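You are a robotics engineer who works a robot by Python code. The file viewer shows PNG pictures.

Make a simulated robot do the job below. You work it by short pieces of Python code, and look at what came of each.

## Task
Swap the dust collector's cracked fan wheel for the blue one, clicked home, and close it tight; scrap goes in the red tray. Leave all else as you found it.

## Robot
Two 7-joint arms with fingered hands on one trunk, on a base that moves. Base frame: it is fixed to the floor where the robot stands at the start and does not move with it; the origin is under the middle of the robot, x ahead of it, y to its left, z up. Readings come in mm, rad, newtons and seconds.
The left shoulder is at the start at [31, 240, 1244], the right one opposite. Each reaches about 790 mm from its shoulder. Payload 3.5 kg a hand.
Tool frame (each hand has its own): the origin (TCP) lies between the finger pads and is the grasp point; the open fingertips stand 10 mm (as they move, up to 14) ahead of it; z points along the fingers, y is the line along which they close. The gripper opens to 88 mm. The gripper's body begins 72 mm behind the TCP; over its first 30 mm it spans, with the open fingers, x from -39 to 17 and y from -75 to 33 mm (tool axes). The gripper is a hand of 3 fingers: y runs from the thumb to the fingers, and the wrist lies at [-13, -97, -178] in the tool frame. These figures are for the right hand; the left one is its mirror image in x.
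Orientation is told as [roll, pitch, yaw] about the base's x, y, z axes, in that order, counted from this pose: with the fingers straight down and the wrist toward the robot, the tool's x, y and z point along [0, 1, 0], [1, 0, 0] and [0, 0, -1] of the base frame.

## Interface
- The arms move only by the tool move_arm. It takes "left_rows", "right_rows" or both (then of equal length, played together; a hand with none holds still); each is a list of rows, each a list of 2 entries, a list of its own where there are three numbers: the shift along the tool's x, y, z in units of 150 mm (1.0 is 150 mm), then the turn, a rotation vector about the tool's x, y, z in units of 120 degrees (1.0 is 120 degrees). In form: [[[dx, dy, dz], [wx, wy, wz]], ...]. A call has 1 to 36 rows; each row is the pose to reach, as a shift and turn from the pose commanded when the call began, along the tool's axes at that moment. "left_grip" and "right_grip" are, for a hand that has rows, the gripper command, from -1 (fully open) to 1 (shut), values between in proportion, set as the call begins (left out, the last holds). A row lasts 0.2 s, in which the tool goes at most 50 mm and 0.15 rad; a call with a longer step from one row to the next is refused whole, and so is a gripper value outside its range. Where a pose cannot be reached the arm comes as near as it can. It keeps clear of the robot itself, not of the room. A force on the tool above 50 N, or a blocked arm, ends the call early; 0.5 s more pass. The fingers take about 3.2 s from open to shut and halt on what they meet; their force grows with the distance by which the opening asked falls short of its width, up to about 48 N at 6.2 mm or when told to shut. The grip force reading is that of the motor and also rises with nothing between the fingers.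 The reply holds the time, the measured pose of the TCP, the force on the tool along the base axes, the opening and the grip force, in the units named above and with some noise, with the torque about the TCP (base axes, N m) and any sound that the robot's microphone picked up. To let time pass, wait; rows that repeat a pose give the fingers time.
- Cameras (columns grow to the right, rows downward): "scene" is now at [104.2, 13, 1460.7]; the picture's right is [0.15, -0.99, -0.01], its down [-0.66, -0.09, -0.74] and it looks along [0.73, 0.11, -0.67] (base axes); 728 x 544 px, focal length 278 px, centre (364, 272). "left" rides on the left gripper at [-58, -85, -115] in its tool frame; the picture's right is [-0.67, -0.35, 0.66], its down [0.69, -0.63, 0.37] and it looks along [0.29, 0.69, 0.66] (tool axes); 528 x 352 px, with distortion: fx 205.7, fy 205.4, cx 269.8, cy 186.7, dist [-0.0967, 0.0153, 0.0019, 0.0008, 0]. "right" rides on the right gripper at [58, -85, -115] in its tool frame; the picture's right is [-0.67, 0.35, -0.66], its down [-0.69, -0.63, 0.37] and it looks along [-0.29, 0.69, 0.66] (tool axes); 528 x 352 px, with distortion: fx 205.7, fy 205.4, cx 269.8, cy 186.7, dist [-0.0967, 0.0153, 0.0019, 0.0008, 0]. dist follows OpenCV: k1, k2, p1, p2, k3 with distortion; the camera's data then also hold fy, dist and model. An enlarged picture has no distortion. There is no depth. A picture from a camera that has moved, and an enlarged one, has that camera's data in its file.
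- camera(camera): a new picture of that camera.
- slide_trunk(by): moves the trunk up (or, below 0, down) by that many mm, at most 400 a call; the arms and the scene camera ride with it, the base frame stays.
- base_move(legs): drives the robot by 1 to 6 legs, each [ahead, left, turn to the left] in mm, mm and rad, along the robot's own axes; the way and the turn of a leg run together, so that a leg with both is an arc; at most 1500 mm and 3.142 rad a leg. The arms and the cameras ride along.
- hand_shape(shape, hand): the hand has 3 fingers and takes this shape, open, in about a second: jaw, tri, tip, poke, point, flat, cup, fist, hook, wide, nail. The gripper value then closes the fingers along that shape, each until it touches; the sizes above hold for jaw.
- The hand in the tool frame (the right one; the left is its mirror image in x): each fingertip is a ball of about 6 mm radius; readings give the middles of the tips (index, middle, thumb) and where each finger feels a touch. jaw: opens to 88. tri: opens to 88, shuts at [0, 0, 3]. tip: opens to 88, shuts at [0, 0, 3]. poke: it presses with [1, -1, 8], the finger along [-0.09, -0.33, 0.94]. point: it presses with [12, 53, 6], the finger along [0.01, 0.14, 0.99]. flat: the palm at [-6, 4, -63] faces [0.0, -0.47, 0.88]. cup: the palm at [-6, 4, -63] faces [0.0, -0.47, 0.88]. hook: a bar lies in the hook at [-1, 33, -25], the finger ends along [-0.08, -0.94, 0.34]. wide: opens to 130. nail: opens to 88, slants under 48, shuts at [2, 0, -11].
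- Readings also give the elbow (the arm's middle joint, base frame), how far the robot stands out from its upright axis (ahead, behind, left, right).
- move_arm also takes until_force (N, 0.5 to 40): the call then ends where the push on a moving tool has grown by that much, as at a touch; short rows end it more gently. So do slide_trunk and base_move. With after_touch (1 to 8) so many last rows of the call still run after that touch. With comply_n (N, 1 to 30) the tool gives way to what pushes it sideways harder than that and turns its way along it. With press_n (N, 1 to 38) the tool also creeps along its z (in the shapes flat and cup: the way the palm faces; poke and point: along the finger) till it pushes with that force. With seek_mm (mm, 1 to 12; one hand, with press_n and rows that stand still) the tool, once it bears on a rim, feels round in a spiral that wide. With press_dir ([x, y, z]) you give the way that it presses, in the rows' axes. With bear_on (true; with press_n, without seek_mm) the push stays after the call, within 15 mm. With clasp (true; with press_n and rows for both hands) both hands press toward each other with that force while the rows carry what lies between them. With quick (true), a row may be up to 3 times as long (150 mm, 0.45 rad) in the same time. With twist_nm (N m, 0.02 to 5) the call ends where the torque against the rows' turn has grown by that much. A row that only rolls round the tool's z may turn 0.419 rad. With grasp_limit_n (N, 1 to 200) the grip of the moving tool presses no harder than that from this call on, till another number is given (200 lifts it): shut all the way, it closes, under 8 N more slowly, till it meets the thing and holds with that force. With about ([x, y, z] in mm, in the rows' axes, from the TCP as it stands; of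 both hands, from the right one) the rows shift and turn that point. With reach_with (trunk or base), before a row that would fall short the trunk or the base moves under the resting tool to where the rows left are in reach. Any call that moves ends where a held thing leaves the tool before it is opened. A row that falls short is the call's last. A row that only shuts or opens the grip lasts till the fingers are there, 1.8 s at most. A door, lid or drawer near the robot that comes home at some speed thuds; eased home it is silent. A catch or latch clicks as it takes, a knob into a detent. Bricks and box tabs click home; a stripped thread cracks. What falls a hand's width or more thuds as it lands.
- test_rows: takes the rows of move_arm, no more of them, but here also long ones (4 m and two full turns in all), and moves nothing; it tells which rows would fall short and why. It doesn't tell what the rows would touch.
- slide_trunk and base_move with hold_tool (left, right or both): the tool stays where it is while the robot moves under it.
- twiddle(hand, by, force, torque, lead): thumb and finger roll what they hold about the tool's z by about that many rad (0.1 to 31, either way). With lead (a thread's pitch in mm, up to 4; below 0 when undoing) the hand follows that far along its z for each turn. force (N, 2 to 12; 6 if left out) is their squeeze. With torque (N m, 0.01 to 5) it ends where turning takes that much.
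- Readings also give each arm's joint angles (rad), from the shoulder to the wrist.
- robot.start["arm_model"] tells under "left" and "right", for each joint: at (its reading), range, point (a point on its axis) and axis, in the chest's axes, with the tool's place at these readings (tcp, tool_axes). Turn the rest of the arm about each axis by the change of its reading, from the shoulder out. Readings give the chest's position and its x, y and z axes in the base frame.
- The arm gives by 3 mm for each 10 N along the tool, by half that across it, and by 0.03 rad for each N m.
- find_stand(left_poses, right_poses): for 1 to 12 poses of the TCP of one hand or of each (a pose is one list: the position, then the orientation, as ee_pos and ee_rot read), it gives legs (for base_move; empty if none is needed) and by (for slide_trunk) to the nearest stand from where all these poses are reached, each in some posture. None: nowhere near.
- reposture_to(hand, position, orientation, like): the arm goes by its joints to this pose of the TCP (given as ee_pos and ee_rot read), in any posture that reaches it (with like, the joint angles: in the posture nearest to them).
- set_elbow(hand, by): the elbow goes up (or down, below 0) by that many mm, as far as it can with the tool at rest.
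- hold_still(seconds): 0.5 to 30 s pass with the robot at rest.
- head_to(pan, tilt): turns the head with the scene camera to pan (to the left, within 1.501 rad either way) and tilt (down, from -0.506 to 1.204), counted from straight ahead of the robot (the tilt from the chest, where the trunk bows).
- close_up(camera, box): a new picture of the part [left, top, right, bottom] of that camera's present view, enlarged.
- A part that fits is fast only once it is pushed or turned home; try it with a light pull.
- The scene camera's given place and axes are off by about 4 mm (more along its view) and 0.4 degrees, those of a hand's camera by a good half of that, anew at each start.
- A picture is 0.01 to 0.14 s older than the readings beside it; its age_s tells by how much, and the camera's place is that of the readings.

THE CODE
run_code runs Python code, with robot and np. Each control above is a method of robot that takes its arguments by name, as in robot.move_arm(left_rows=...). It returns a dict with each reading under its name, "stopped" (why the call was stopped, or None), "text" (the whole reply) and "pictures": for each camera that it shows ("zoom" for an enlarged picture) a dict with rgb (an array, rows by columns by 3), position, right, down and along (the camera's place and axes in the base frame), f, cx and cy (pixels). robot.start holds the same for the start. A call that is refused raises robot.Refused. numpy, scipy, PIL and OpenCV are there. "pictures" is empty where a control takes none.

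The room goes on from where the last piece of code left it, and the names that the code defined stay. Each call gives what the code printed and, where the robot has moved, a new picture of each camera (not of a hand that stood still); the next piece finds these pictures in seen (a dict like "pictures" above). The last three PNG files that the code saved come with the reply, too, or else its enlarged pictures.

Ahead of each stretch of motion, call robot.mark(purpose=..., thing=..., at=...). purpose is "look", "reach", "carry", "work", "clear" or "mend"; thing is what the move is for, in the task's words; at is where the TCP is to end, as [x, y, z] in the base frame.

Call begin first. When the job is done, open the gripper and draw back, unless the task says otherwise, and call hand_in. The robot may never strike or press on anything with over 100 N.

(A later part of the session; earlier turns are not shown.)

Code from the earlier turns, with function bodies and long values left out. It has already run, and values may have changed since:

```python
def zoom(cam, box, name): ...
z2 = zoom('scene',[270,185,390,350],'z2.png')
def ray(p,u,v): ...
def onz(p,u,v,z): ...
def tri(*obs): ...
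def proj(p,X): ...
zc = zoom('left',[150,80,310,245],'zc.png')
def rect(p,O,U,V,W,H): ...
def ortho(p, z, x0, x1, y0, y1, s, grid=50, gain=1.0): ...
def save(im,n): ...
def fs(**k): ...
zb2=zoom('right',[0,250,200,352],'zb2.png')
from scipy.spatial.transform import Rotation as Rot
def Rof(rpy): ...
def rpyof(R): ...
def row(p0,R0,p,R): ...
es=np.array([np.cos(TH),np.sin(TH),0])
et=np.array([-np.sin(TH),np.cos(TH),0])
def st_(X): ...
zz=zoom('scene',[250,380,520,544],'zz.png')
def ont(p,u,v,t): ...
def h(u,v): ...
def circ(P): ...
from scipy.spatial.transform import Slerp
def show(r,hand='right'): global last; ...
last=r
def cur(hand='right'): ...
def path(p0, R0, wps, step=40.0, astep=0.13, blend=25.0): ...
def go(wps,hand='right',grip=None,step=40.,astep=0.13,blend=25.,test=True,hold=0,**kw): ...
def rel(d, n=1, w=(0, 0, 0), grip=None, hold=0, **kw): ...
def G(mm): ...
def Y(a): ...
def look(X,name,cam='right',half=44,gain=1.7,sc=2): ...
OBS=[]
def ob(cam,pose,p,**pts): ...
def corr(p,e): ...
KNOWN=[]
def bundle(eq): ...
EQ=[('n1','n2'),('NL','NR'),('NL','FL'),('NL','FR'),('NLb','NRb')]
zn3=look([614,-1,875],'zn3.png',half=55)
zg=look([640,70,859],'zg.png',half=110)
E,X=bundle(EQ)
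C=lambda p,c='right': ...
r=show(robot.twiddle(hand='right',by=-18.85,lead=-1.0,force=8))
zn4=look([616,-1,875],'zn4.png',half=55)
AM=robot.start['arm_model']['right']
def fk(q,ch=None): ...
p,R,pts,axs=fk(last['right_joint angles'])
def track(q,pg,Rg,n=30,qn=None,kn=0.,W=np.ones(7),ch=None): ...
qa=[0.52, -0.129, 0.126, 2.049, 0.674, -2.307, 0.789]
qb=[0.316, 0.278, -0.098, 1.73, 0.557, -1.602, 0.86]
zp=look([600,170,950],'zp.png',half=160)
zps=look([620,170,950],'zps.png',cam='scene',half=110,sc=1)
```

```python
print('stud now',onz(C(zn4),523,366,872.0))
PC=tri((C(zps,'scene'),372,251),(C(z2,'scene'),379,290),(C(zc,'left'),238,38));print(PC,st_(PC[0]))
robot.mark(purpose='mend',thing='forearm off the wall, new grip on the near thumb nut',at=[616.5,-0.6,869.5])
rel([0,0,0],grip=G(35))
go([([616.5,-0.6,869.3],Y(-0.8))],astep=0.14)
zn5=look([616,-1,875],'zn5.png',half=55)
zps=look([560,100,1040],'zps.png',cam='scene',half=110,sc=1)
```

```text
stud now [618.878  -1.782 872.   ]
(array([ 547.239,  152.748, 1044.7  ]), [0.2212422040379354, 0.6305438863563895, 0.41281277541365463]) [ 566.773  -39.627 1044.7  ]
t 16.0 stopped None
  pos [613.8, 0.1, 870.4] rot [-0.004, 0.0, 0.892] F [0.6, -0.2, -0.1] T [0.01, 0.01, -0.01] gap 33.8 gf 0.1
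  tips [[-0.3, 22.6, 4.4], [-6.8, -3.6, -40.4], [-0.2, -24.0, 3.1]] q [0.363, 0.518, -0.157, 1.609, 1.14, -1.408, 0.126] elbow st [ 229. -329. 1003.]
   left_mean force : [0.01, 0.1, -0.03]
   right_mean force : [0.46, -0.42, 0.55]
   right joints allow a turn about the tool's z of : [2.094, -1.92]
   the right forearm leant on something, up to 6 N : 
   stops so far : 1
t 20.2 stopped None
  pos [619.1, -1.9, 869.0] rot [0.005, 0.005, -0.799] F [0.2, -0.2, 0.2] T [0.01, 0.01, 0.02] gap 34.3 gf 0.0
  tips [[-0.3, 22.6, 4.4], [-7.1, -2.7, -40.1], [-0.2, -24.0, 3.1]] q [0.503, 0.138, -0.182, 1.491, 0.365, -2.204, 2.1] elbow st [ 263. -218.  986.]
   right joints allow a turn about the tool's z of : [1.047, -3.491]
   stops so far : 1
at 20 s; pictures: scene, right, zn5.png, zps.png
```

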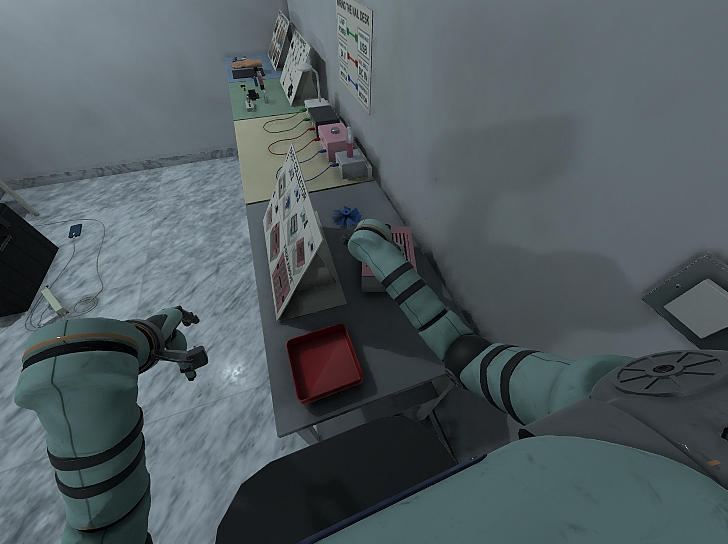

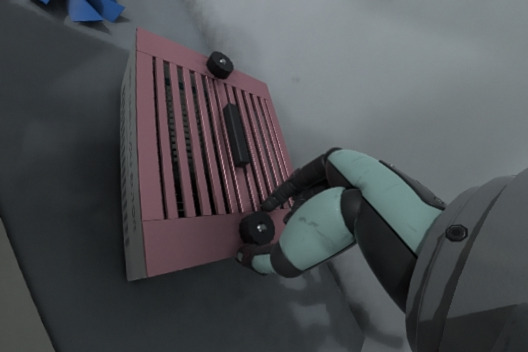

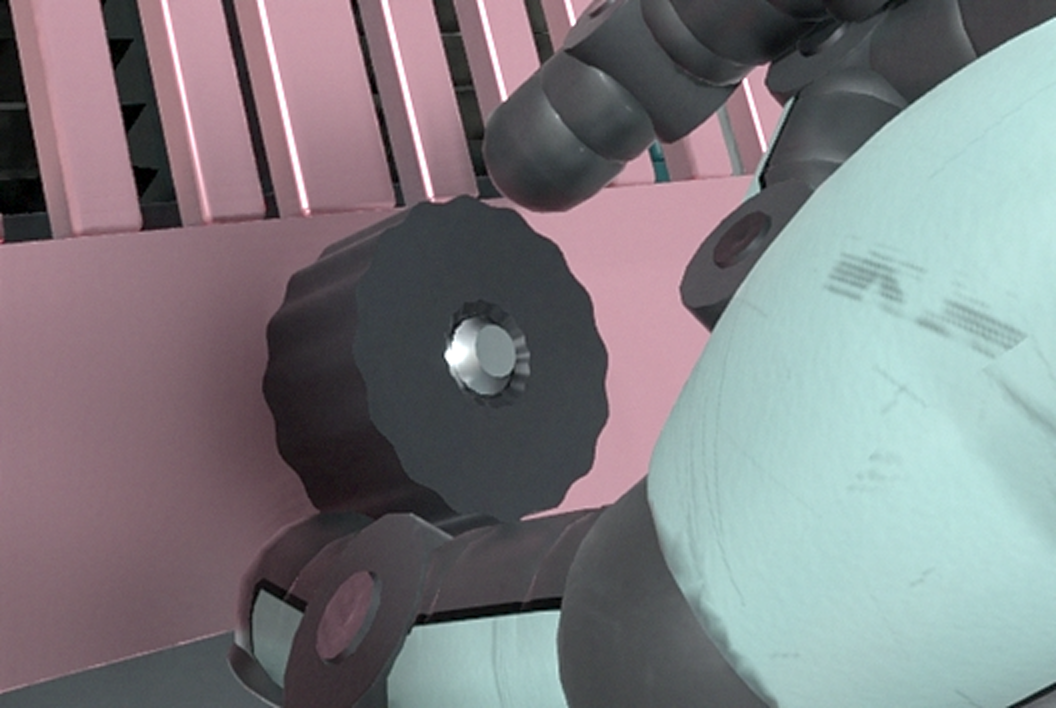

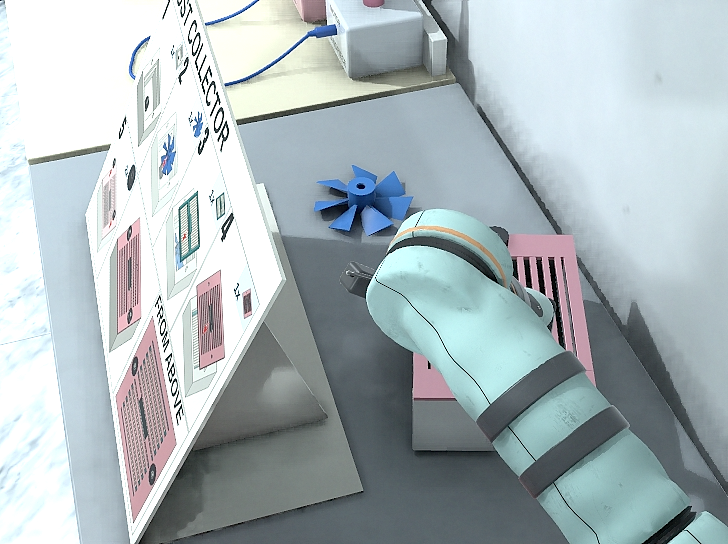

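```python
def leg_to(s,t,hd):
    x,y,h0=last['robot x, y, heading'];D=(s*es+t*et)[:2]-[x,y];th=hd-h0;a=-(h0+th/2)
    v=np.array([[np.cos(a),-np.sin(a)],[np.sin(a),np.cos(a)]])@D/np.sinc(th/2/np.pi)
    return [float(v[0]),float(v[1]),float(th)]
print('foot',st_(onz(C(zz,'scene'),485,382,0)),st_(onz(C(zz,'scene'),502,379,0)),'corner',st_(onz(C(zb2),452,214,783)),st_(onz(C(zz,'scene'),53,324,783)),st_(onz(C(zz,'scene'),669,181,783)))
print('stud',onz(C(zn5),496,349,872.0),tri((C(zn5),496,349),(C(zn4),523,366)),tri((C(zn5),496,349),(C(zn3),502,332)))
lg=leg_to(55,120,0.56);print(lg)
robot.mark(purpose='mend',thing='room for the elbow at the near thumb nut',at=[617,-1,869])
r=show(robot.base_move(legs=[lg],hold_tool='right'));print(r['robot x, y, heading'],r['chest position'],r['stands out'])
zn6=look([616,-1,875],'zn6.png',half=55)
zf6=look([690,20,859],'zf6.png',half=200)
zn26=look([781,1,872],'zn26.png')
```

```text
foot [ 323.517 -330.005    0.   ] [ 321.988 -357.61     0.   ] corner [ 308.526 -371.508  783.   ] [304.104 147.706 783.   ] [ 308.837 -371.273  783.   ]
stud [616.439  -1.402 872.   ] (array([617.087,  -1.633, 872.745]), [0.958124962545162, 0.9581249625451762]) (array([616.174,  -0.569, 872.425]), [0.3806795687093409, 0.38067956870937847])
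[-2.528255870603721, 81.21560563291456, 0.19800000000000006]
t 22.8 stopped None
  pos [618.8, -1.6, 867.8] rot [0.004, 0.001, -0.796] F [0.0, 0.0, 0.1] T [0.01, 0.03, 0.03] gap 34.3 gf 0.1
  tips [[-0.3, 22.6, 4.4], [-7.1, -2.7, -40.1], [-0.2, -24.0, 3.1]] q [0.286, 0.389, 0.063, 1.662, 0.503, -2.168, 2.009] elbow st [ 256. -193.  980.]
   stops so far : 1
[6.8, 134.7, 0.558] [-0.5, 125.7, 1244.2] [498.0, 261.0, 346.0, 477.0]
at 23 s; pictures: scene, left, zn6.png, zf6.png, zn26.png
```

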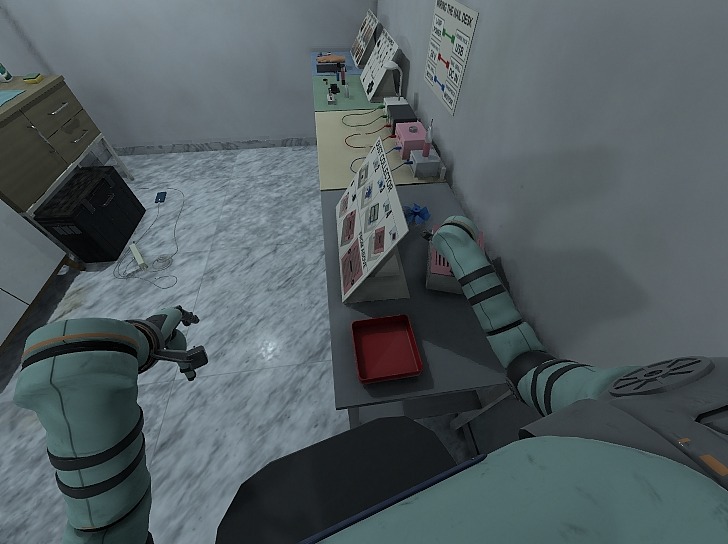

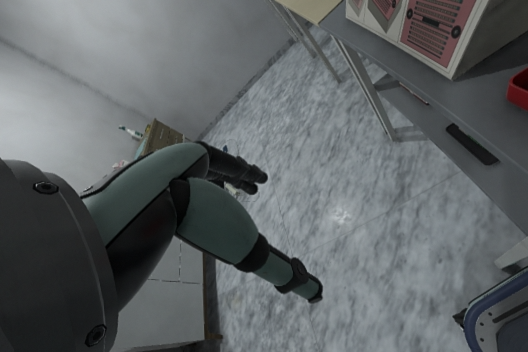

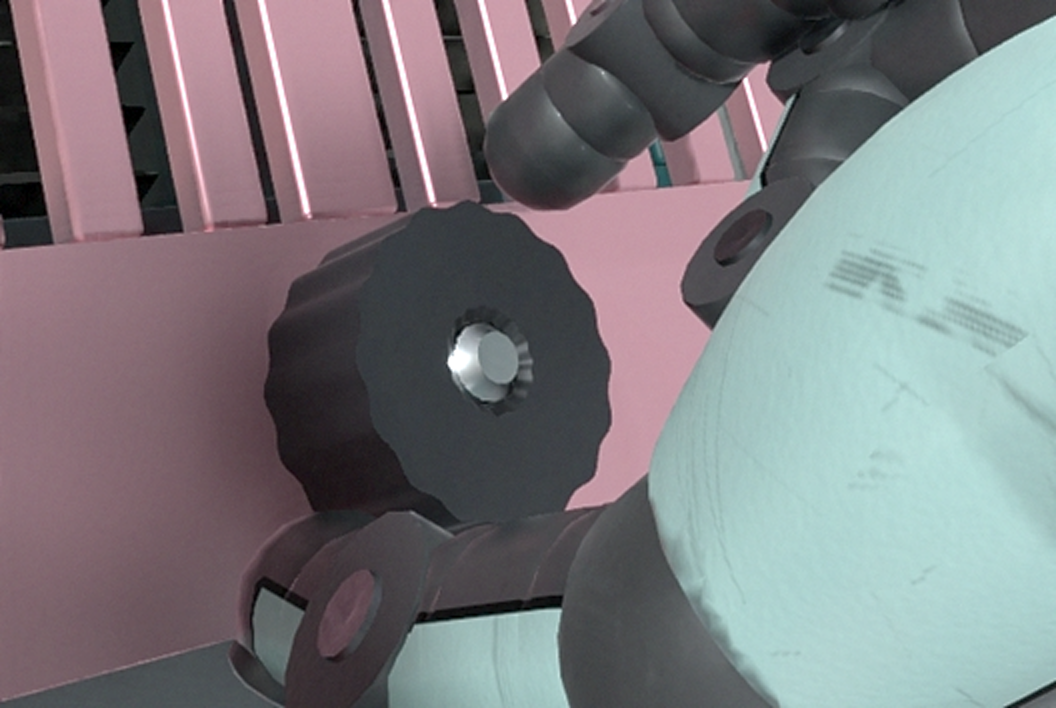

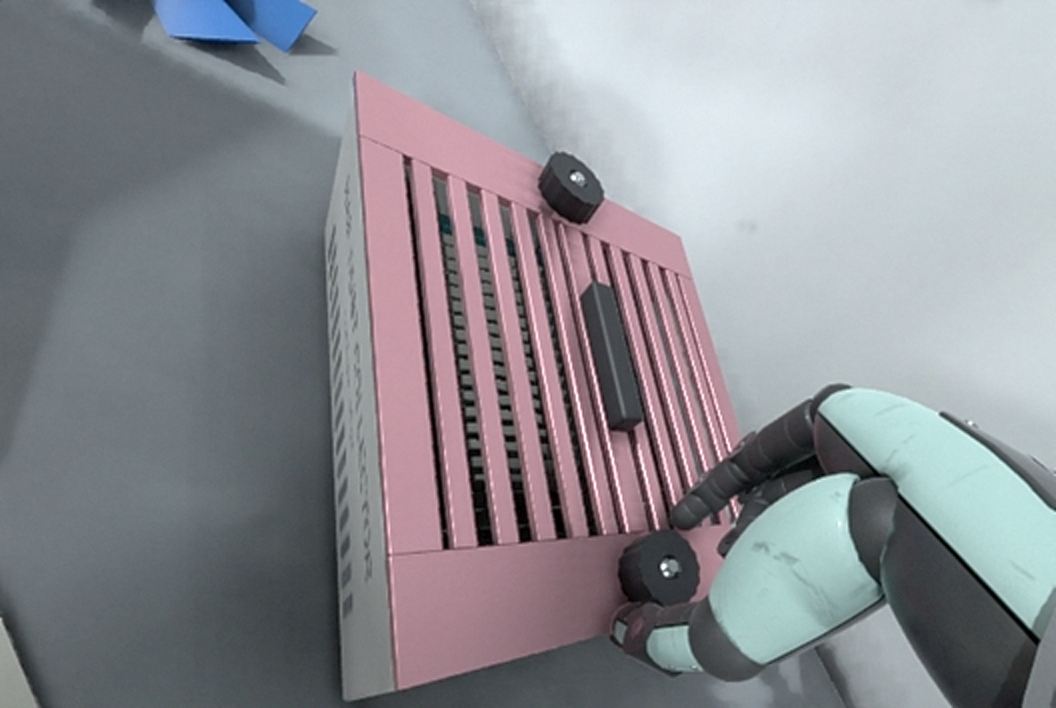

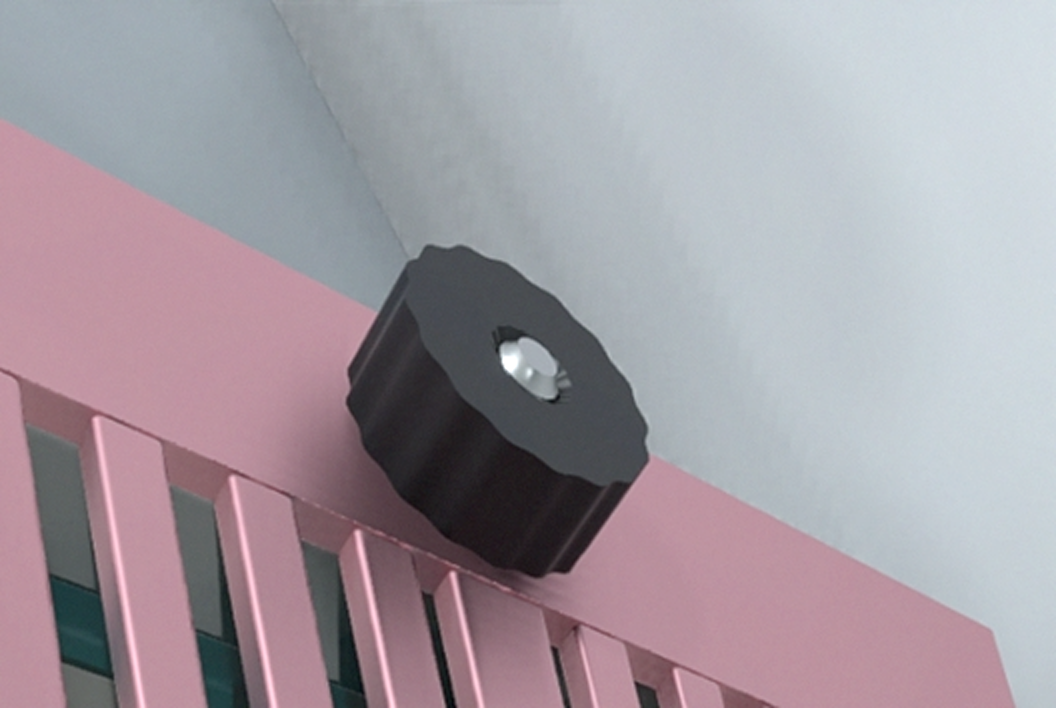

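```python
ob('right','r4',zn4,n1=(523,366));ob('right','r4',zp,NL=(371,504),NLb=(269,599))
ob('right','r5',zn5,n1=(496,349))
ob('right','r6',zn6,n1=(499,356));ob('right','r6',zf6,NL=(399,689),FL=(358,71),FR=(681,237),NLb=(343,700));ob('right','r6',zn26,n2=(538,355),FR=(991,630))
E,X=bundle(EQ)
for o in OBS[-10:]: print(o[1],o[4],proj(C(o[2]),X[o[4]])[0]-o[3])
for y in [-1.2,-1.0,0,.3,.45,.6]: print(y,track(last['right_joint angles'],[616,0,870],Y(y)))
for y in [-1.2,-1.0,0,.3,.45,.6]: print(y,track(last['right_joint angles'],[781,0,870],Y(y)))
```

```text
cost 30.65563255631409 184
{'right': array([ 0.057, -0.644,  1.302, -0.003,  0.002, -0.   ]), 'left': array([ 0.126,  1.536,  1.981, -0.001, -0.   ,  0.002]), 'scene': array([-2.295, -0.218,  3.052, -0.   , -0.005,  0.001])}
FL [795.855  75.602 858.99 ] [0.91  0.522 0.469]
FR [797.62  -72.686 858.943] [0.9   0.734 0.467]
NL [601.589  73.556 858.923] [0.39  0.432 0.429]
NLb [601.92   73.555 783.69 ] [0.495 0.478 0.935]
NR [603.218 -75.528 858.929] [0.871 0.675 0.472]
NRb [604.204 -75.392 783.693] [0.998 0.75  0.952]
hub [930.123 134.745 805.317] [2.867 0.925 1.629]
n1 [616.931  -0.669 872.046] [0.324 0.321 0.477]
n2 [782.044   1.238 872.027] [0.738 0.466 0.495]
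r4 NL [-2.446 -3.849]
r4 NLb [-3.045  0.59 ]
r5 n1 [-2.682  2.257]
r6 n1 [-5.893 -4.821]
r6 NL [-1.222 -2.529]
r6 FL [-3.399 -2.496]
r6 FR [-1.694 -0.785]
r6 NLb [-0.456 -1.001]
r6 n2 [-6.263 -3.253]
r6 FR [-4.77  -3.044]
-1.2 (array([ 0.431,  0.213,  0.229,  1.497,  0.361, -2.39 ,  2.321]), array([ 286.112, -132.902,  981.923]))
-1.0 (array([ 0.357,  0.292,  0.137,  1.584,  0.431, -2.294,  2.167]), array([ 270.936, -160.448,  978.229]))
0 (array([ 0.103,  0.772, -0.098,  1.799,  0.746, -1.516,  1.3  ]), array([ 221.688, -299.558, 1027.022]))
0.3 (array([ 0.071,  0.894, -0.125,  1.773,  0.889, -1.254,  0.946]), array([ 217.964, -326.022, 1052.137]))
0.45 (array([ 0.067,  0.95 , -0.144,  1.744,  0.992, -1.138,  0.743]), array([ 219.09 , -336.148, 1064.908]))
0.6 (array([ 0.073,  1.001, -0.168,  1.706,  1.122, -1.042,  0.519]), array([ 222.319, -344.021, 1077.166]))
-1.2 (array([ 0.877,  0.559, -0.037,  0.643,  0.405, -1.861,  2.195]), array([ 401.393, -170.206, 1103.214]))
-1.0 (array([ 1.08 ,  0.536, -0.184,  0.189,  0.316, -1.391,  1.9  ]), array([ 429.748, -137.084, 1149.954]))
0 (array([ 0.643,  0.762, -0.215,  0.902,  0.786, -1.099,  0.832]), array([ 355.168, -244.135, 1083.442]))
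0.3 (array([ 0.647,  0.804, -0.223,  0.837,  1.056, -0.98 ,  0.338]), array([ 355.015, -253.444, 1091.677]))
0.45 (array([ 0.671,  0.81 , -0.214,  0.764,  1.216, -0.966,  0.058]), array([ 359.66 , -252.48 , 1097.212]))
0.6 (array([ 0.716,  0.804, -0.192,  0.654,  1.374, -0.991, -0.233]), array([ 368.623, -246.717, 1104.885]))
at 23 s; pictures: none, as the robot has not moved
```

```python
N1=np.array([617.0,-0.7,872.0]);N2=np.array([782.0,1.2,872.0]);ZG=858.9;ZT=783.6
robot.mark(purpose='work',thing='near thumb nut',at=[617,-0.7,881])
go([([617.0,-0.7,869.3],Y(-1.05))],astep=0.14)
U=np.deg2rad(120)
def rollrows(dyaw,mx=0.41):
    n=int(np.ceil(abs(dyaw)/mx));return [[[0,0,0],[0,0,float(-dyaw*i/n/U)]] for i in range(1,n+1)]
Z0=[[0,0,0],[0,0,0]]
show(robot.move_arm(right_rows=[Z0],right_grip=1,grasp_limit_n=12))
za1=look(N1,'za1.png',half=55)
zps=look([560,100,1040],'zps.png',cam='scene',half=110,sc=1)
show(robot.move_arm(right_rows=rollrows(0.9,0.23)))
za2=look(N1,'za2.png',half=55)
```

```text
t 24.0 stopped None
  pos [617.0, -0.7, 869.0] rot [-0.002, 0.004, -1.043] F [0.1, -0.9, 0.3] T [0.03, -0.01, 0.03] gap 34.3 gf 0.0
  tips [[-0.3, 22.6, 4.4], [-7.1, -2.7, -40.1], [-0.2, -24.0, 3.1]] q [0.37, 0.262, 0.169, 1.576, 0.405, -2.318, 2.187] elbow st [ 273. -148.  978.]
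   right joints allow a turn about the tool's z of : [1.222, -5.934]
   stops so far : 1
t 25.6 stopped None
  pos [617.0, -1.2, 869.0] rot [-0.002, 0.005, -1.057] F [-2.2, -1.5, -0.5] T [-0.03, -0.02, -0.06] gap 18.5 gf 12.5
  tips [[0.8, 15.0, 4.0], [-6.1, -2.8, -46.2], [-0.4, -16.1, 2.2]] q [0.375, 0.258, 0.175, 1.571, 0.401, -2.325, 2.194] elbow st [ 273. -153.  978.]
   left_mean force : [-0.03, -0.12, 0.01]
   right_mean force : [-0.03, -0.92, -0.04]
   right_touch : [[1.1, 12.1, 3.3], None, [1.2, -11.9, 1.9]]
   right joints allow a turn about the tool's z of : [1.222, -5.934]
   stops so far : 1
t 27.4 stopped None
  pos [617.3, -1.1, 869.1] rot [-0.002, 0.006, -0.152] F [0.5, -0.9, -0.1] T [0.0, -0.04, 0.01] gap 18.4 gf 12.0
  tips [[0.8, 15.0, 4.0], [-6.6, -2.3, -49.2], [-0.4, -16.1, 2.2]] q [0.127, 0.7, -0.073, 1.801, 0.702, -1.663, 1.454] elbow st [ 227. -284. 1017.]
   right_touch : [[1.0, 12.2, 4.1], None, [-0.2, -13.2, 1.8]]
   right joints allow a turn about the tool's z of : [2.094, -5.061]
   stops so far : 1
at 27 s; pictures: scene, right, za1.png, zps.png, za2.png
```

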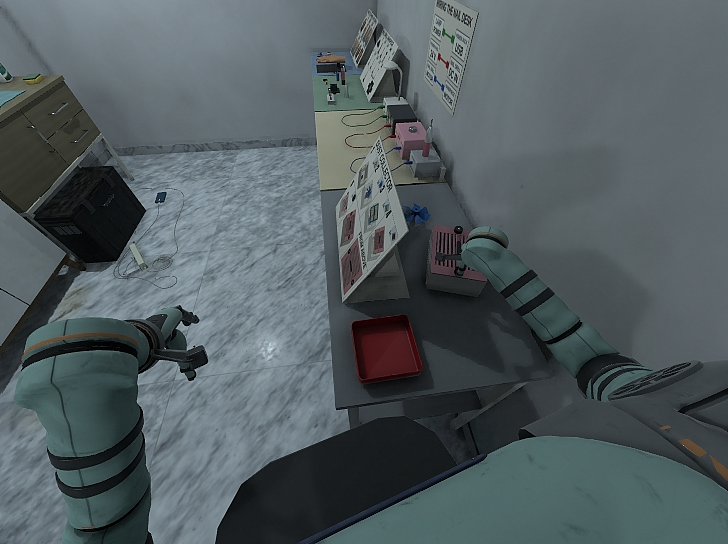

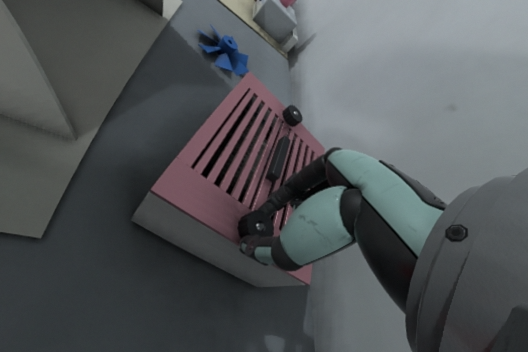

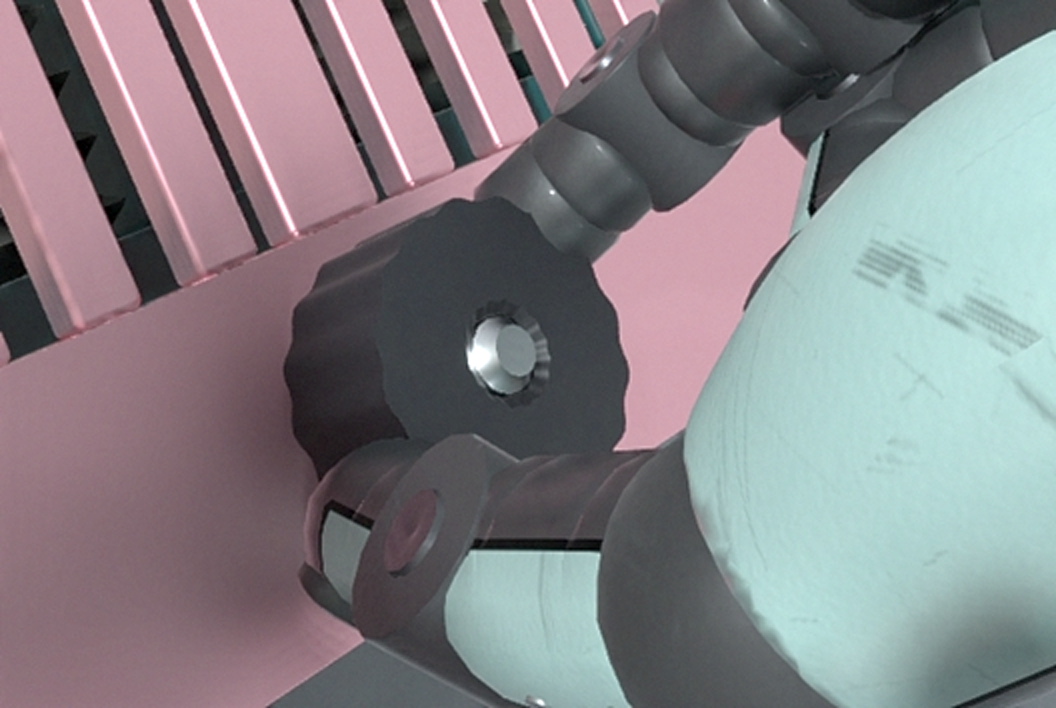

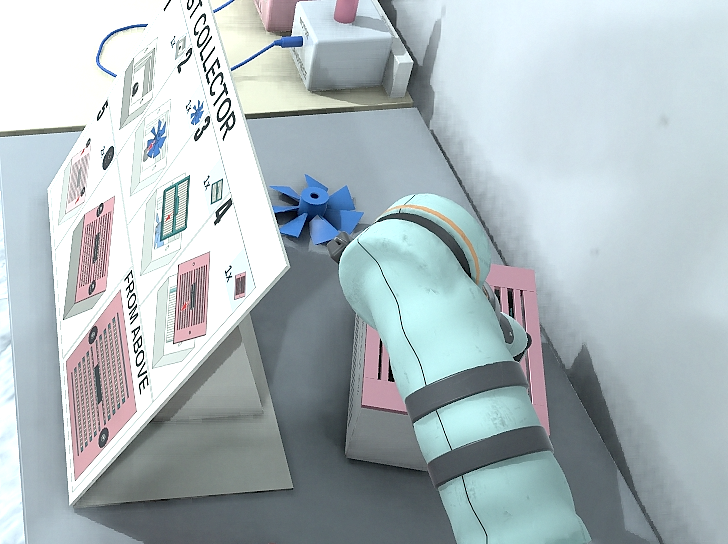

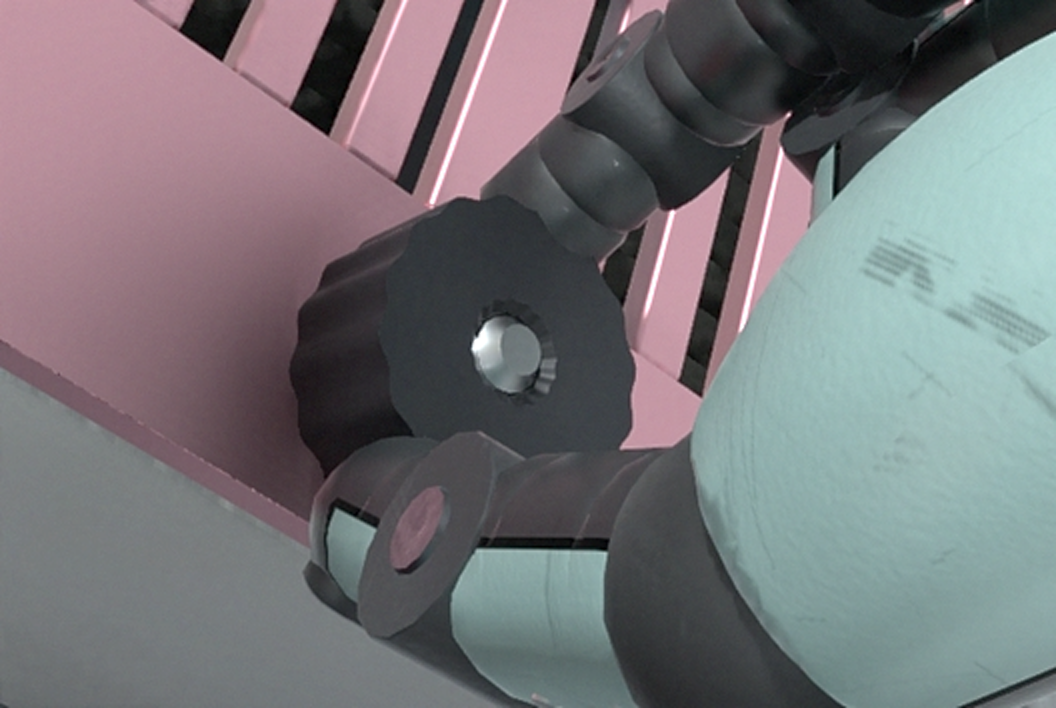

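```python
show(robot.set_elbow(hand='right',by=-48))
for y in [-1.05,.3,.52,.7]: print(y,track(last['right_joint angles'],[617,0,870],Y(y)))
if track(last['right_joint angles'],[617,0,870],Y(.3))[1][1]>-275:
    show(robot.move_arm(right_rows=rollrows(0.45,0.23)))
    for y in [-1.05,.52,.7]: print(y,track(last['right_joint angles'],[617,0,870],Y(y)))
```

```text
t 28.5 stopped None
  pos [617.2, -1.1, 869.1] rot [-0.001, -0.001, -0.15] F [1.3, -0.8, 0.4] T [0.0, -0.04, -0.01] gap 18.6 gf 11.9
  tips [[0.8, 15.0, 4.0], [-6.6, -2.3, -49.2], [-0.4, -16.1, 2.2]] q [0.138, 0.4, 0.176, 1.81, 0.529, -1.703, 1.154] elbow st [ 218. -210.  971.]
   right_touch : [[1.6, 12.2, 3.9], None, [-0.4, -12.0, 2.3]]
   stops so far : 1
-1.05 (array([ 0.426,  0.065,  0.384,  1.573,  0.041, -2.131,  1.899]), array([274.464, -98.252, 973.498]))
0.3 (array([ 0.072,  0.587,  0.137,  1.78 ,  0.834, -1.444,  0.708]), array([ 206.372, -267.445,  994.976]))
0.52 (array([ 0.063,  0.669,  0.123,  1.735,  1.015, -1.346,  0.449]), array([ 208.027, -287.121, 1009.109]))
0.7 (array([ 0.069,  0.725,  0.11 ,  1.682,  1.178, -1.3  ,  0.221]), array([ 212.775, -298.823, 1020.023]))
t 29.2 stopped None
  pos [617.1, -0.7, 869.1] rot [0.0, -0.001, 0.298] F [1.1, -2.3, 0.6] T [-0.01, -0.04, -0.05] gap 18.6 gf 12.2
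  tips [[0.8, 15.0, 4.0], [-6.6, -2.3, -49.2], [-0.4, -16.1, 2.2]] q [0.07, 0.588, 0.141, 1.785, 0.836, -1.447, 0.709] elbow st [ 203. -266.  995.]
   right_touch : [[1.5, 12.0, 3.8], None, [0.3, -12.9, 3.0]]
   right joints allow a turn about the tool's z of : [2.618, -4.538]
   stops so far : 1
-1.05 (array([ 0.431,  0.069,  0.382,  1.567,  0.045, -2.135,  1.902]), array([274.492, -98.996, 973.172]))
0.52 (array([ 0.069,  0.668,  0.124,  1.731,  1.016, -1.352,  0.448]), array([ 208.072, -286.569, 1007.862]))
0.7 (array([ 0.075,  0.722,  0.113,  1.678,  1.179, -1.307,  0.221]), array([ 212.76 , -297.985, 1018.505]))
at 29 s; pictures: scene, right
```

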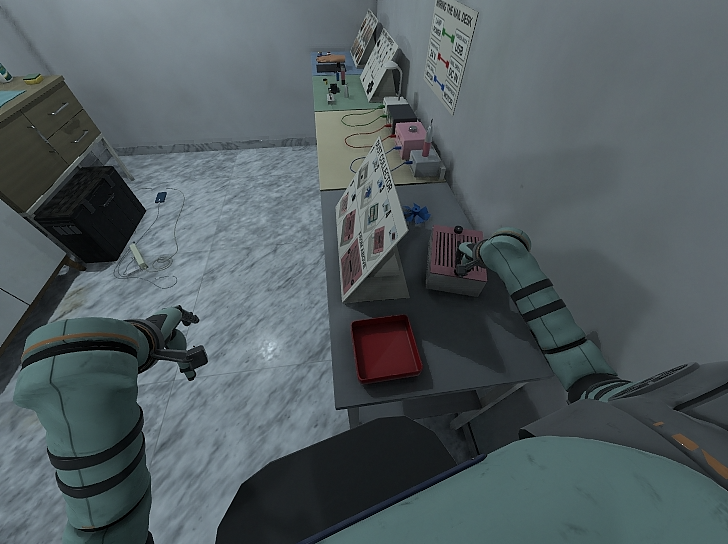

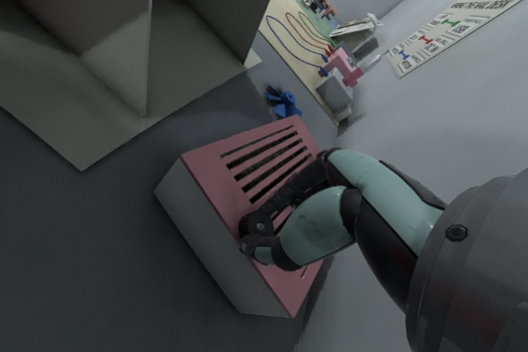

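```python
def brief(r,tag=''):
    global last
    last=r
    ex={k:r[k] for k in r if k not in robot.start and k not in ('stops so far',"right joints allow a turn about the tool's z of",'left_mean force')}
    print(tag,'t',r['time'],r['right_ee_pos'],'rot',r['right_ee_rot'],'F',r['right_contact_force'],'Tz',r['right_wrist_torque'][2],'gap',r['right_finger_gap'],'el',round(st_(r['right_elbow'])[1]),r['stopped'] or '',ex)
    return r
def yaw(): return last['right_ee_rot'][2]
def safe_hi(hi,lim=-300):
    p,_=cur()
    while track(last['right_joint angles'],p,Y(hi),n=15)[1][1]<lim: hi-=0.05
    return hi
def regrip_rows(target,yw):
    # open fingers first, then roll; the last row also brings the hand to the target
    p,R=cur();d=yw-yaw();sg=np.sign(d)
    return [Z0]+rollrows(d-sg*0.11)+[[list(map(float,a)) for a in row(p,R,target,Y(yw))]]
turned=0.54+1.35
LO,HI=-1.05,0.58
for k in range(2):
    r=brief(robot.move_arm(right_rows=regrip_rows([N1[0],N1[1],869.3+turned/6.283*1.0],LO),right_grip=G(33)),'back')
    if r['stopped']:break
    hi=safe_hi(HI);y0=yaw()
    r=brief(robot.move_arm(right_rows=[Z0]+rollrows(hi-y0),right_grip=1,grasp_limit_n=10),'turn')
    turned+=yaw()-y0
    if r['stopped']:break
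print(turned)
za3=look(N1,'za3.png',half=55)
```

```text
back t 31.7 [616.3, 0.1, 870.3] rot [-0.001, -0.002, -1.047] F [0.4, 0.1, -0.4] Tz -0.01 gap 31.5 el -115  {}
turn t 33.9 [616.5, -0.1, 870.7] rot [-0.001, 0.002, 0.379] F [-2.5, -1.9, 1.5] Tz 0.03 gap 22.1 el -302  {'right_touch': [[-0.3, 13.0, 2.8], None, [0.5, -10.9, 2.0]]}
back t 36.4 [617.1, 1.1, 869.0] rot [0.003, 0.002, -1.047] F [-1.1, 0.3, 0.2] Tz -0.05 gap 33.2 el -126  {}
turn t 38.7 [616.4, 0.1, 867.9] rot [-0.004, -0.003, 0.274] F [0.6, -0.4, 1.2] Tz -0.03 gap 21.5 el -298  {'right_touch': [[0.4, 13.6, 2.6], None, [0.1, -11.9, 2.1]]}
4.637
at 39 s; pictures: scene, right, za3.png
```

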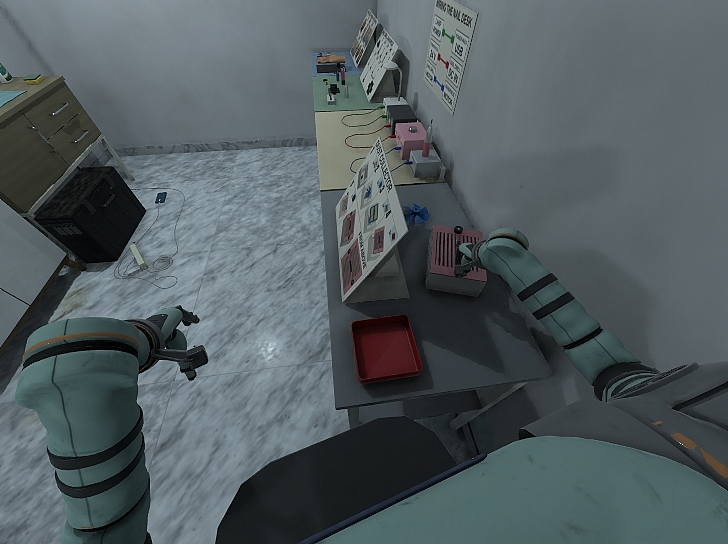

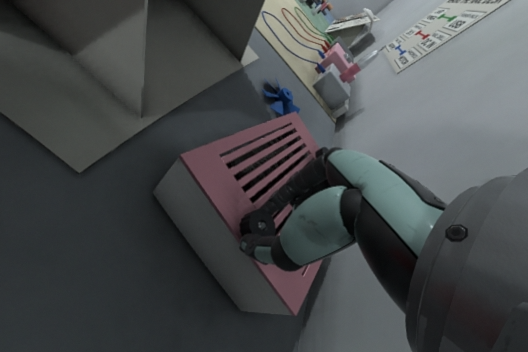

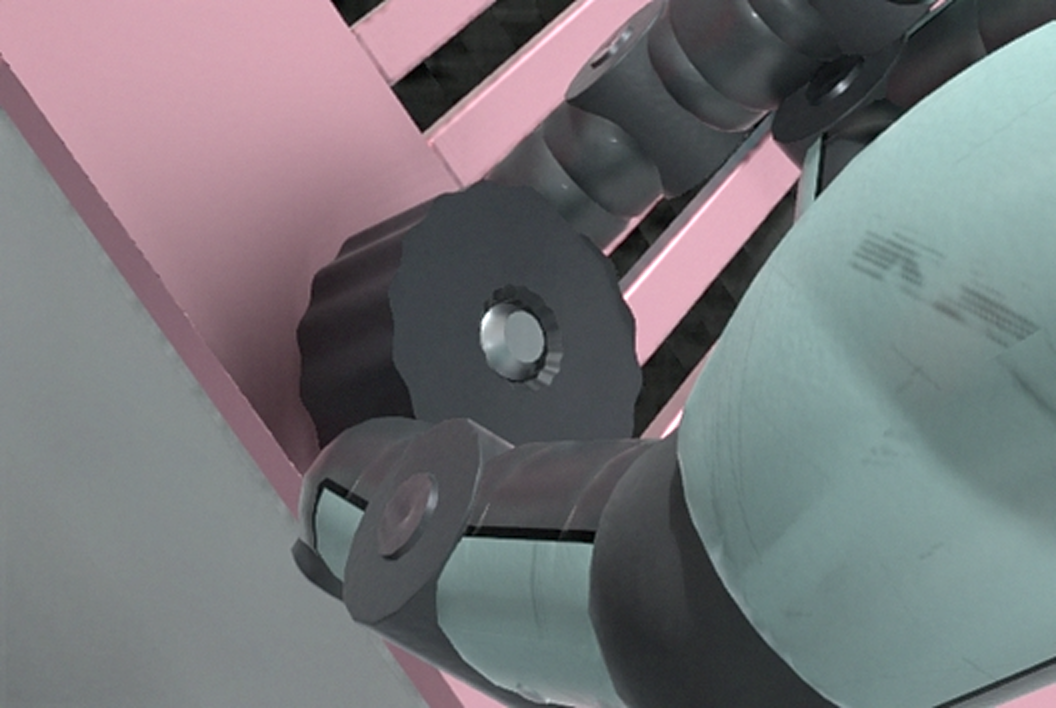

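```python
class Scr: pass
def back(S,yw,dz,op=33):
    # shift from the commanded pose: lead plus part of the error seen last time with open fingers
    p,R=cur();d=yw-S.yaw;sg=np.sign(d)
    sh=np.array([0,0,dz])+0.6*S.err
    rows=[Z0]+rollrows(d-sg*0.12)+[[list(map(float,R.T@sh/150)),[0,0,float(-d/U)]]]
    r=brief(robot.move_arm(right_rows=rows,right_grip=G(op)),'back');S.yaw=yw
    S.err=np.array([S.xy[0],S.xy[1],S.z])-np.array(r['right_ee_pos'])
    return r
def undo(S,n,pitch,pull=0.,lim=-311,force=10):
    for k in range(n):
        r=back(S,S.lo,S.pend)
        if r['stopped'] or any('leant' in x for x in r):return 'stop'
        hi=safe_hi(S.hi,lim);d=hi-S.yaw
        if pull: rows=[Z0]+rollrows(d-0.12)+[[[0,0,-pull/150],[0,0,float(-d/U)]]]*3
        else: rows=[Z0]+rollrows(d)
        r=brief(robot.move_arm(right_rows=rows,right_grip=1,grasp_limit_n=force),'turn');S.yaw=hi
        S.turned+=d;S.z+=d/6.283*pitch;S.pend=d/6.283*pitch-pull
        if r['stopped'] or any('leant' in x for x in r):return 'stop'
        if r['right_finger_gap']<15:return 'lost'
        if pull and r['right_mean force'][2]>-1.0:return 'free'
S=Scr();S.xy=N1[:2];S.lo=-1.08;S.hi=0.55;S.yaw=yaw();S.turned=turned;S.z=870.3;S.pend=1.2;S.err=np.array([0,-1.5,0.3])
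print(undo(S,8,1.3),S.turned,S.z)
za4=look(N1,'za4.png',half=55)
```

```text
back t 41.2 [616.6, -1.4, 871.6] rot [-0.001, 0.005, -1.079] F [-0.5, 1.0, 0.8] Tz -0.03 gap 33.9 el -121  {}
turn t 43.6 [616.7, -1.4, 871.2] rot [-0.002, 0.002, 0.401] F [0.2, 0.4, 1.5] Tz -0.07 gap 22.0 el -312  {'right_touch': [[0.0, 12.0, 3.0], None, [1.3, -11.4, 2.4]]}
back t 46.1 [616.8, -0.1, 871.1] rot [0.0, 0.005, -1.076] F [-0.8, -0.1, -0.1] Tz -0.03 gap 34.0 el -126  {}
turn t 48.4 [618.1, -0.4, 870.9] rot [0.003, 0.002, 0.348] F [0.3, -0.5, 0.3] Tz 0.0 gap 19.8 el -309  {'right_touch': [[-1.0, 11.2, 3.2], None, [-0.8, -12.7, 1.6]]}
back t 50.9 [616.9, -1.7, 871.5] rot [0.002, 0.001, -1.076] F [0.1, 1.0, -0.8] Tz 0.04 gap 33.1 el -130  {}
turn t 53.2 [617.3, -1.5, 871.2] rot [-0.005, 0.002, 0.25] F [0.4, 0.4, -0.2] Tz 0.01 gap 18.9 el -306  {'right_touch': [[1.5, 11.7, 3.6], None, [-0.4, -12.6, 1.6]]}
back t 55.5 [617.1, -1.2, 871.6] rot [0.003, 0.002, -1.077] F [0.4, -1.2, -0.9] Tz -0.01 gap 32.3 el -130  {}
turn t 57.7 [617.2, -1.6, 870.7] rot [-0.005, -0.002, 0.248] F [-1.0, 0.7, 2.0] Tz 0.01 gap 19.8 el -306  {'right_touch': [[-0.1, 12.4, 3.1], None, [1.6, -13.3, 2.6]]}
back t 60.0 [615.9, 0.2, 869.8] rot [-0.001, 0.007, -1.075] F [0.1, -1.0, -0.8] Tz -0.01 gap 32.7 el -134  {}
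turn t 62.3 [616.8, 0.6, 869.1] rot [-0.001, 0.002, 0.248] F [-0.8, 1.7, 0.8] Tz -0.03 gap 21.0 el -311  {'right_touch': [[0.0, 11.7, 3.4], None, [2.2, -13.4, 1.6]]}
back t 64.6 [618.0, -1.0, 871.6] rot [0.002, 0.001, -1.079] F [-0.8, -0.3, -1.1] Tz 0.01 gap 33.1 el -139  {}
turn t 66.9 [617.0, -0.6, 870.9] rot [0.001, 0.004, 0.202] F [-2.3, 3.2, 0.5] Tz -0.08 gap 20.2 el -308  {'right_touch': [[0.2, 10.9, 3.3], None, [1.5, -13.7, 2.7]]}
back t 69.2 [615.9, -0.5, 872.7] rot [0.002, 0.006, -1.075] F [0.2, 0.3, 0.3] Tz 0.01 gap 34.2 el -140  {}
turn t 71.5 [618.0, -1.2, 871.6] rot [-0.005, 0.003, 0.201] F [-0.7, 0.6, 1.0] Tz 0.01 gap 21.2 el -312  {'right_touch': [[0.5, 12.5, 2.7], None, [0.7, -12.0, 2.3]]}
back t 73.8 [618.4, -0.2, 871.2] rot [-0.002, 0.001, -1.074] F [-0.4, 0.2, 0.0] Tz 0.0 gap 33.7 el -147  {}
turn t 75.9 [618.1, -0.5, 871.4] rot [-0.006, 0.001, 0.099] F [-2.2, 1.5, -0.1] Tz -0.03 gap 21.3 el -300  {'right_touch': [[0.0, 11.3, 3.2], None, [1.5, -12.4, 1.8]]}
None 15.277000000000001 872.501496100589
at 76 s; pictures: scene, right, za4.png
```

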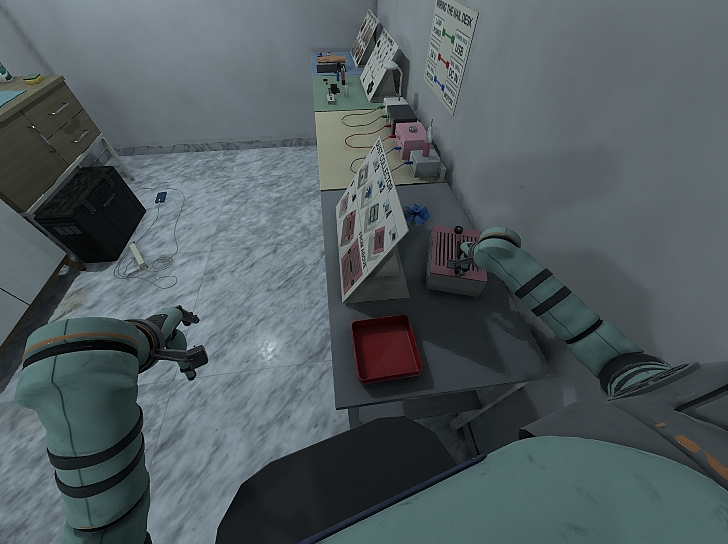

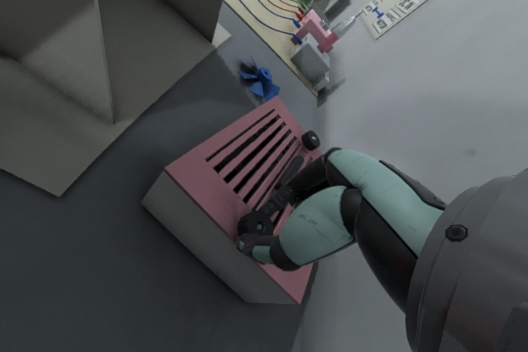

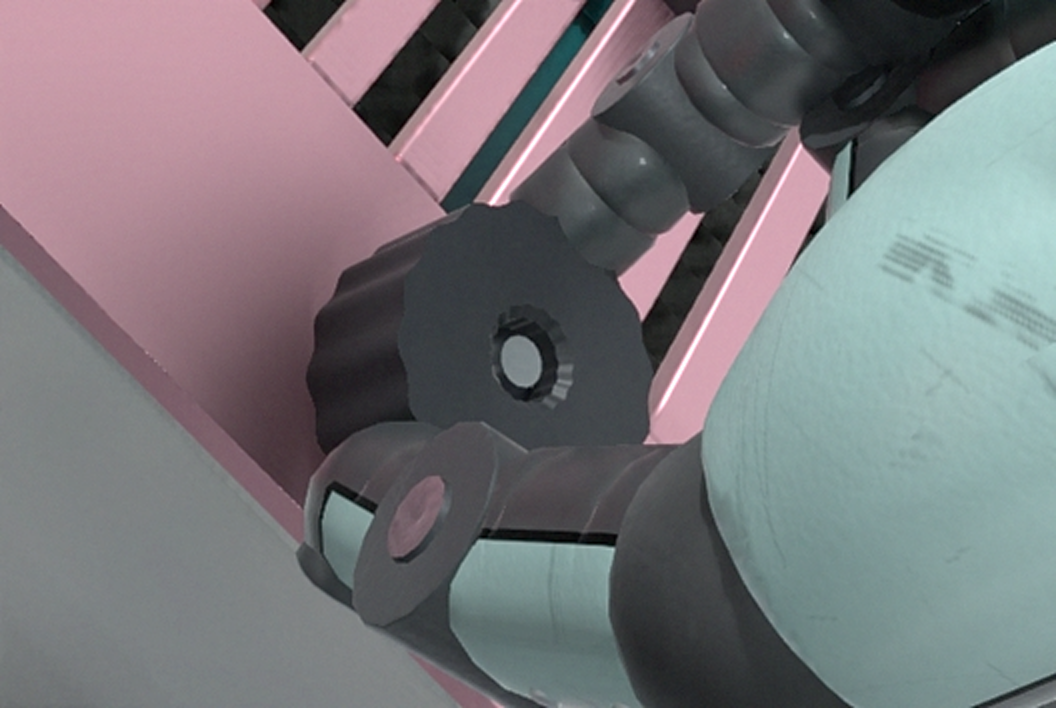

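```python
PC0=PC[0];PC1=tri((C(z2,'scene'),343,16),(C(zp),999,212),(C(zc,'left'),133,28));print(PC1);PC1=PC1[0]
def segd(a,b,c,d):
    A=a+np.linspace(0,1,60)[:,None]*(b-a);B=c+np.linspace(0,1,100)[:,None]*(d-c)
    return np.linalg.norm(A[:,None]-B[None],axis=-1).min()
qq=[0.07, 0.588, 0.141, 1.785, 0.836, -1.447, 0.709]
for q_ in (qq,last['right_joint angles']):
  for y in [-1.08,-1.3,-1.5,-1.7,-1.9,-2.1]:
    q,e=track(q_,[617,0,874],Y(y),n=60);pts=fk(q)[2]
    print(y,q,e.round(),st_(pts[5]).round(),round(segd(pts[3],pts[5],PC0,PC1)))
```

```text
(array([ 946.3  ,  284.543, 1043.176]), [1.3122552738847366, 0.37931366497559077, 1.1255211311098423])
-1.08 [ 0.444  0.064  0.399  1.56   0.037 -2.152  1.923] [278. -95. 977.] [ 554. -113. 1052.] 75
-1.3 [ 0.539  0.018  0.502  1.46  -0.05  -2.228  2.111] [297. -74. 989.] [ 576. -109. 1052.] 68
-1.5 [ 0.633 -0.009  0.614  1.359 -0.118 -2.291  2.292] [ 316.  -59. 1004.] [ 595. -110. 1052.] 64
-1.7 [ 0.73  -0.019  0.742  1.252 -0.175 -2.349  2.482] [ 336.  -49. 1021.] [ 614. -115. 1052.] 62
-1.9 [ 0.828 -0.01   0.884  1.14  -0.222 -2.401  2.682] [ 356.  -44. 1040.] [ 632. -123. 1052.] 63
-2.1 [ 0.921  0.019  1.035  1.025 -0.259 -2.446  2.891] [ 375.  -45. 1061.] [ 647. -135. 1052.] 66
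-1.08 [ 0.392  0.244  0.192  1.556  0.381 -2.336  2.207] [ 278. -145.  979.] [ 554. -113. 1052.] 75
-1.3 [ 0.479  0.166  0.3    1.455  0.302 -2.43   2.379] [ 296. -117.  987.] [ 576. -109. 1052.] 70
-1.5 [ 0.566  0.113  0.416  1.355  0.234 -2.498  2.542] [313. -95. 998.] [ 595. -110. 1052.] 69
-1.7 [ 0.659  0.078  0.549  1.248  0.171 -2.554  2.713] [ 332.  -79. 1012.] [ 614. -115. 1052.] 69
-1.9 [ 0.755  0.064  0.696  1.136  0.114 -2.599  2.894] [ 350.  -68. 1030.] [ 632. -123. 1052.] 70
-2.1 [ 0.85   0.072  0.853  1.022  0.065 -2.633  3.083] [ 369.  -63. 1050.] [ 647. -135. 1052.] 72
at 76 s; pictures: none, as the robot has not moved
```

```python
def elbow_in(tgt=-250):
    # lower the elbow to where its lateral place is tgt
    q=last['right_joint angles'];pts=fk(q)[2];a=pts[5]-pts[1];a/=np.linalg.norm(a)
    es_=[pts[1]+Rot.from_rotvec(a*w).apply(pts[3]-pts[1]) for w in np.linspace(-.8,.8,161)]
    e=min(es_,key=lambda e:abs(e@et-tgt));dz=e[2]-pts[3][2]
    if dz<-4: return brief(robot.set_elbow(hand='right',by=float(dz)),'elbow %.0f'%dz)
elbow_in(-255)
back(S,-1.5,S.pend)
zps=look([560,100,1040],'zps.png',cam='scene',half=90,sc=1)
hi=safe_hi(0.55,-311);d=hi-S.yaw
brief(robot.move_arm(right_rows=[Z0]+rollrows(d),right_grip=1,grasp_limit_n=10),'turn');S.yaw=hi
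S.turned+=d;S.z+=d/6.283*0.;S.pend=0.
```

```text
elbow -41 t 76.7 [617.9, -0.6, 872.6] rot [0.003, 0.002, 0.099] F [-2.3, 3.9, 0.5] Tz -0.02 gap 21.2 el -266  {'right_touch': [[-0.4, 11.2, 3.1], None, [2.5, -13.2, 2.2]]}
back t 79.3 [616.8, -0.9, 873.8] rot [-0.001, 0.004, -1.491] F [1.8, 0.1, 0.1] Tz 0.02 gap 33.8 el -72  {}
turn t 81.8 [616.5, -1.3, 873.3] rot [-0.001, 0.001, 0.451] F [-1.2, 0.0, 1.7] Tz 0.02 gap 21.8 el -306  {'right_touch': [[1.1, 11.1, 3.2], None, [0.5, -12.3, 1.9]]}
at 82 s; pictures: scene, right, zps.png
```

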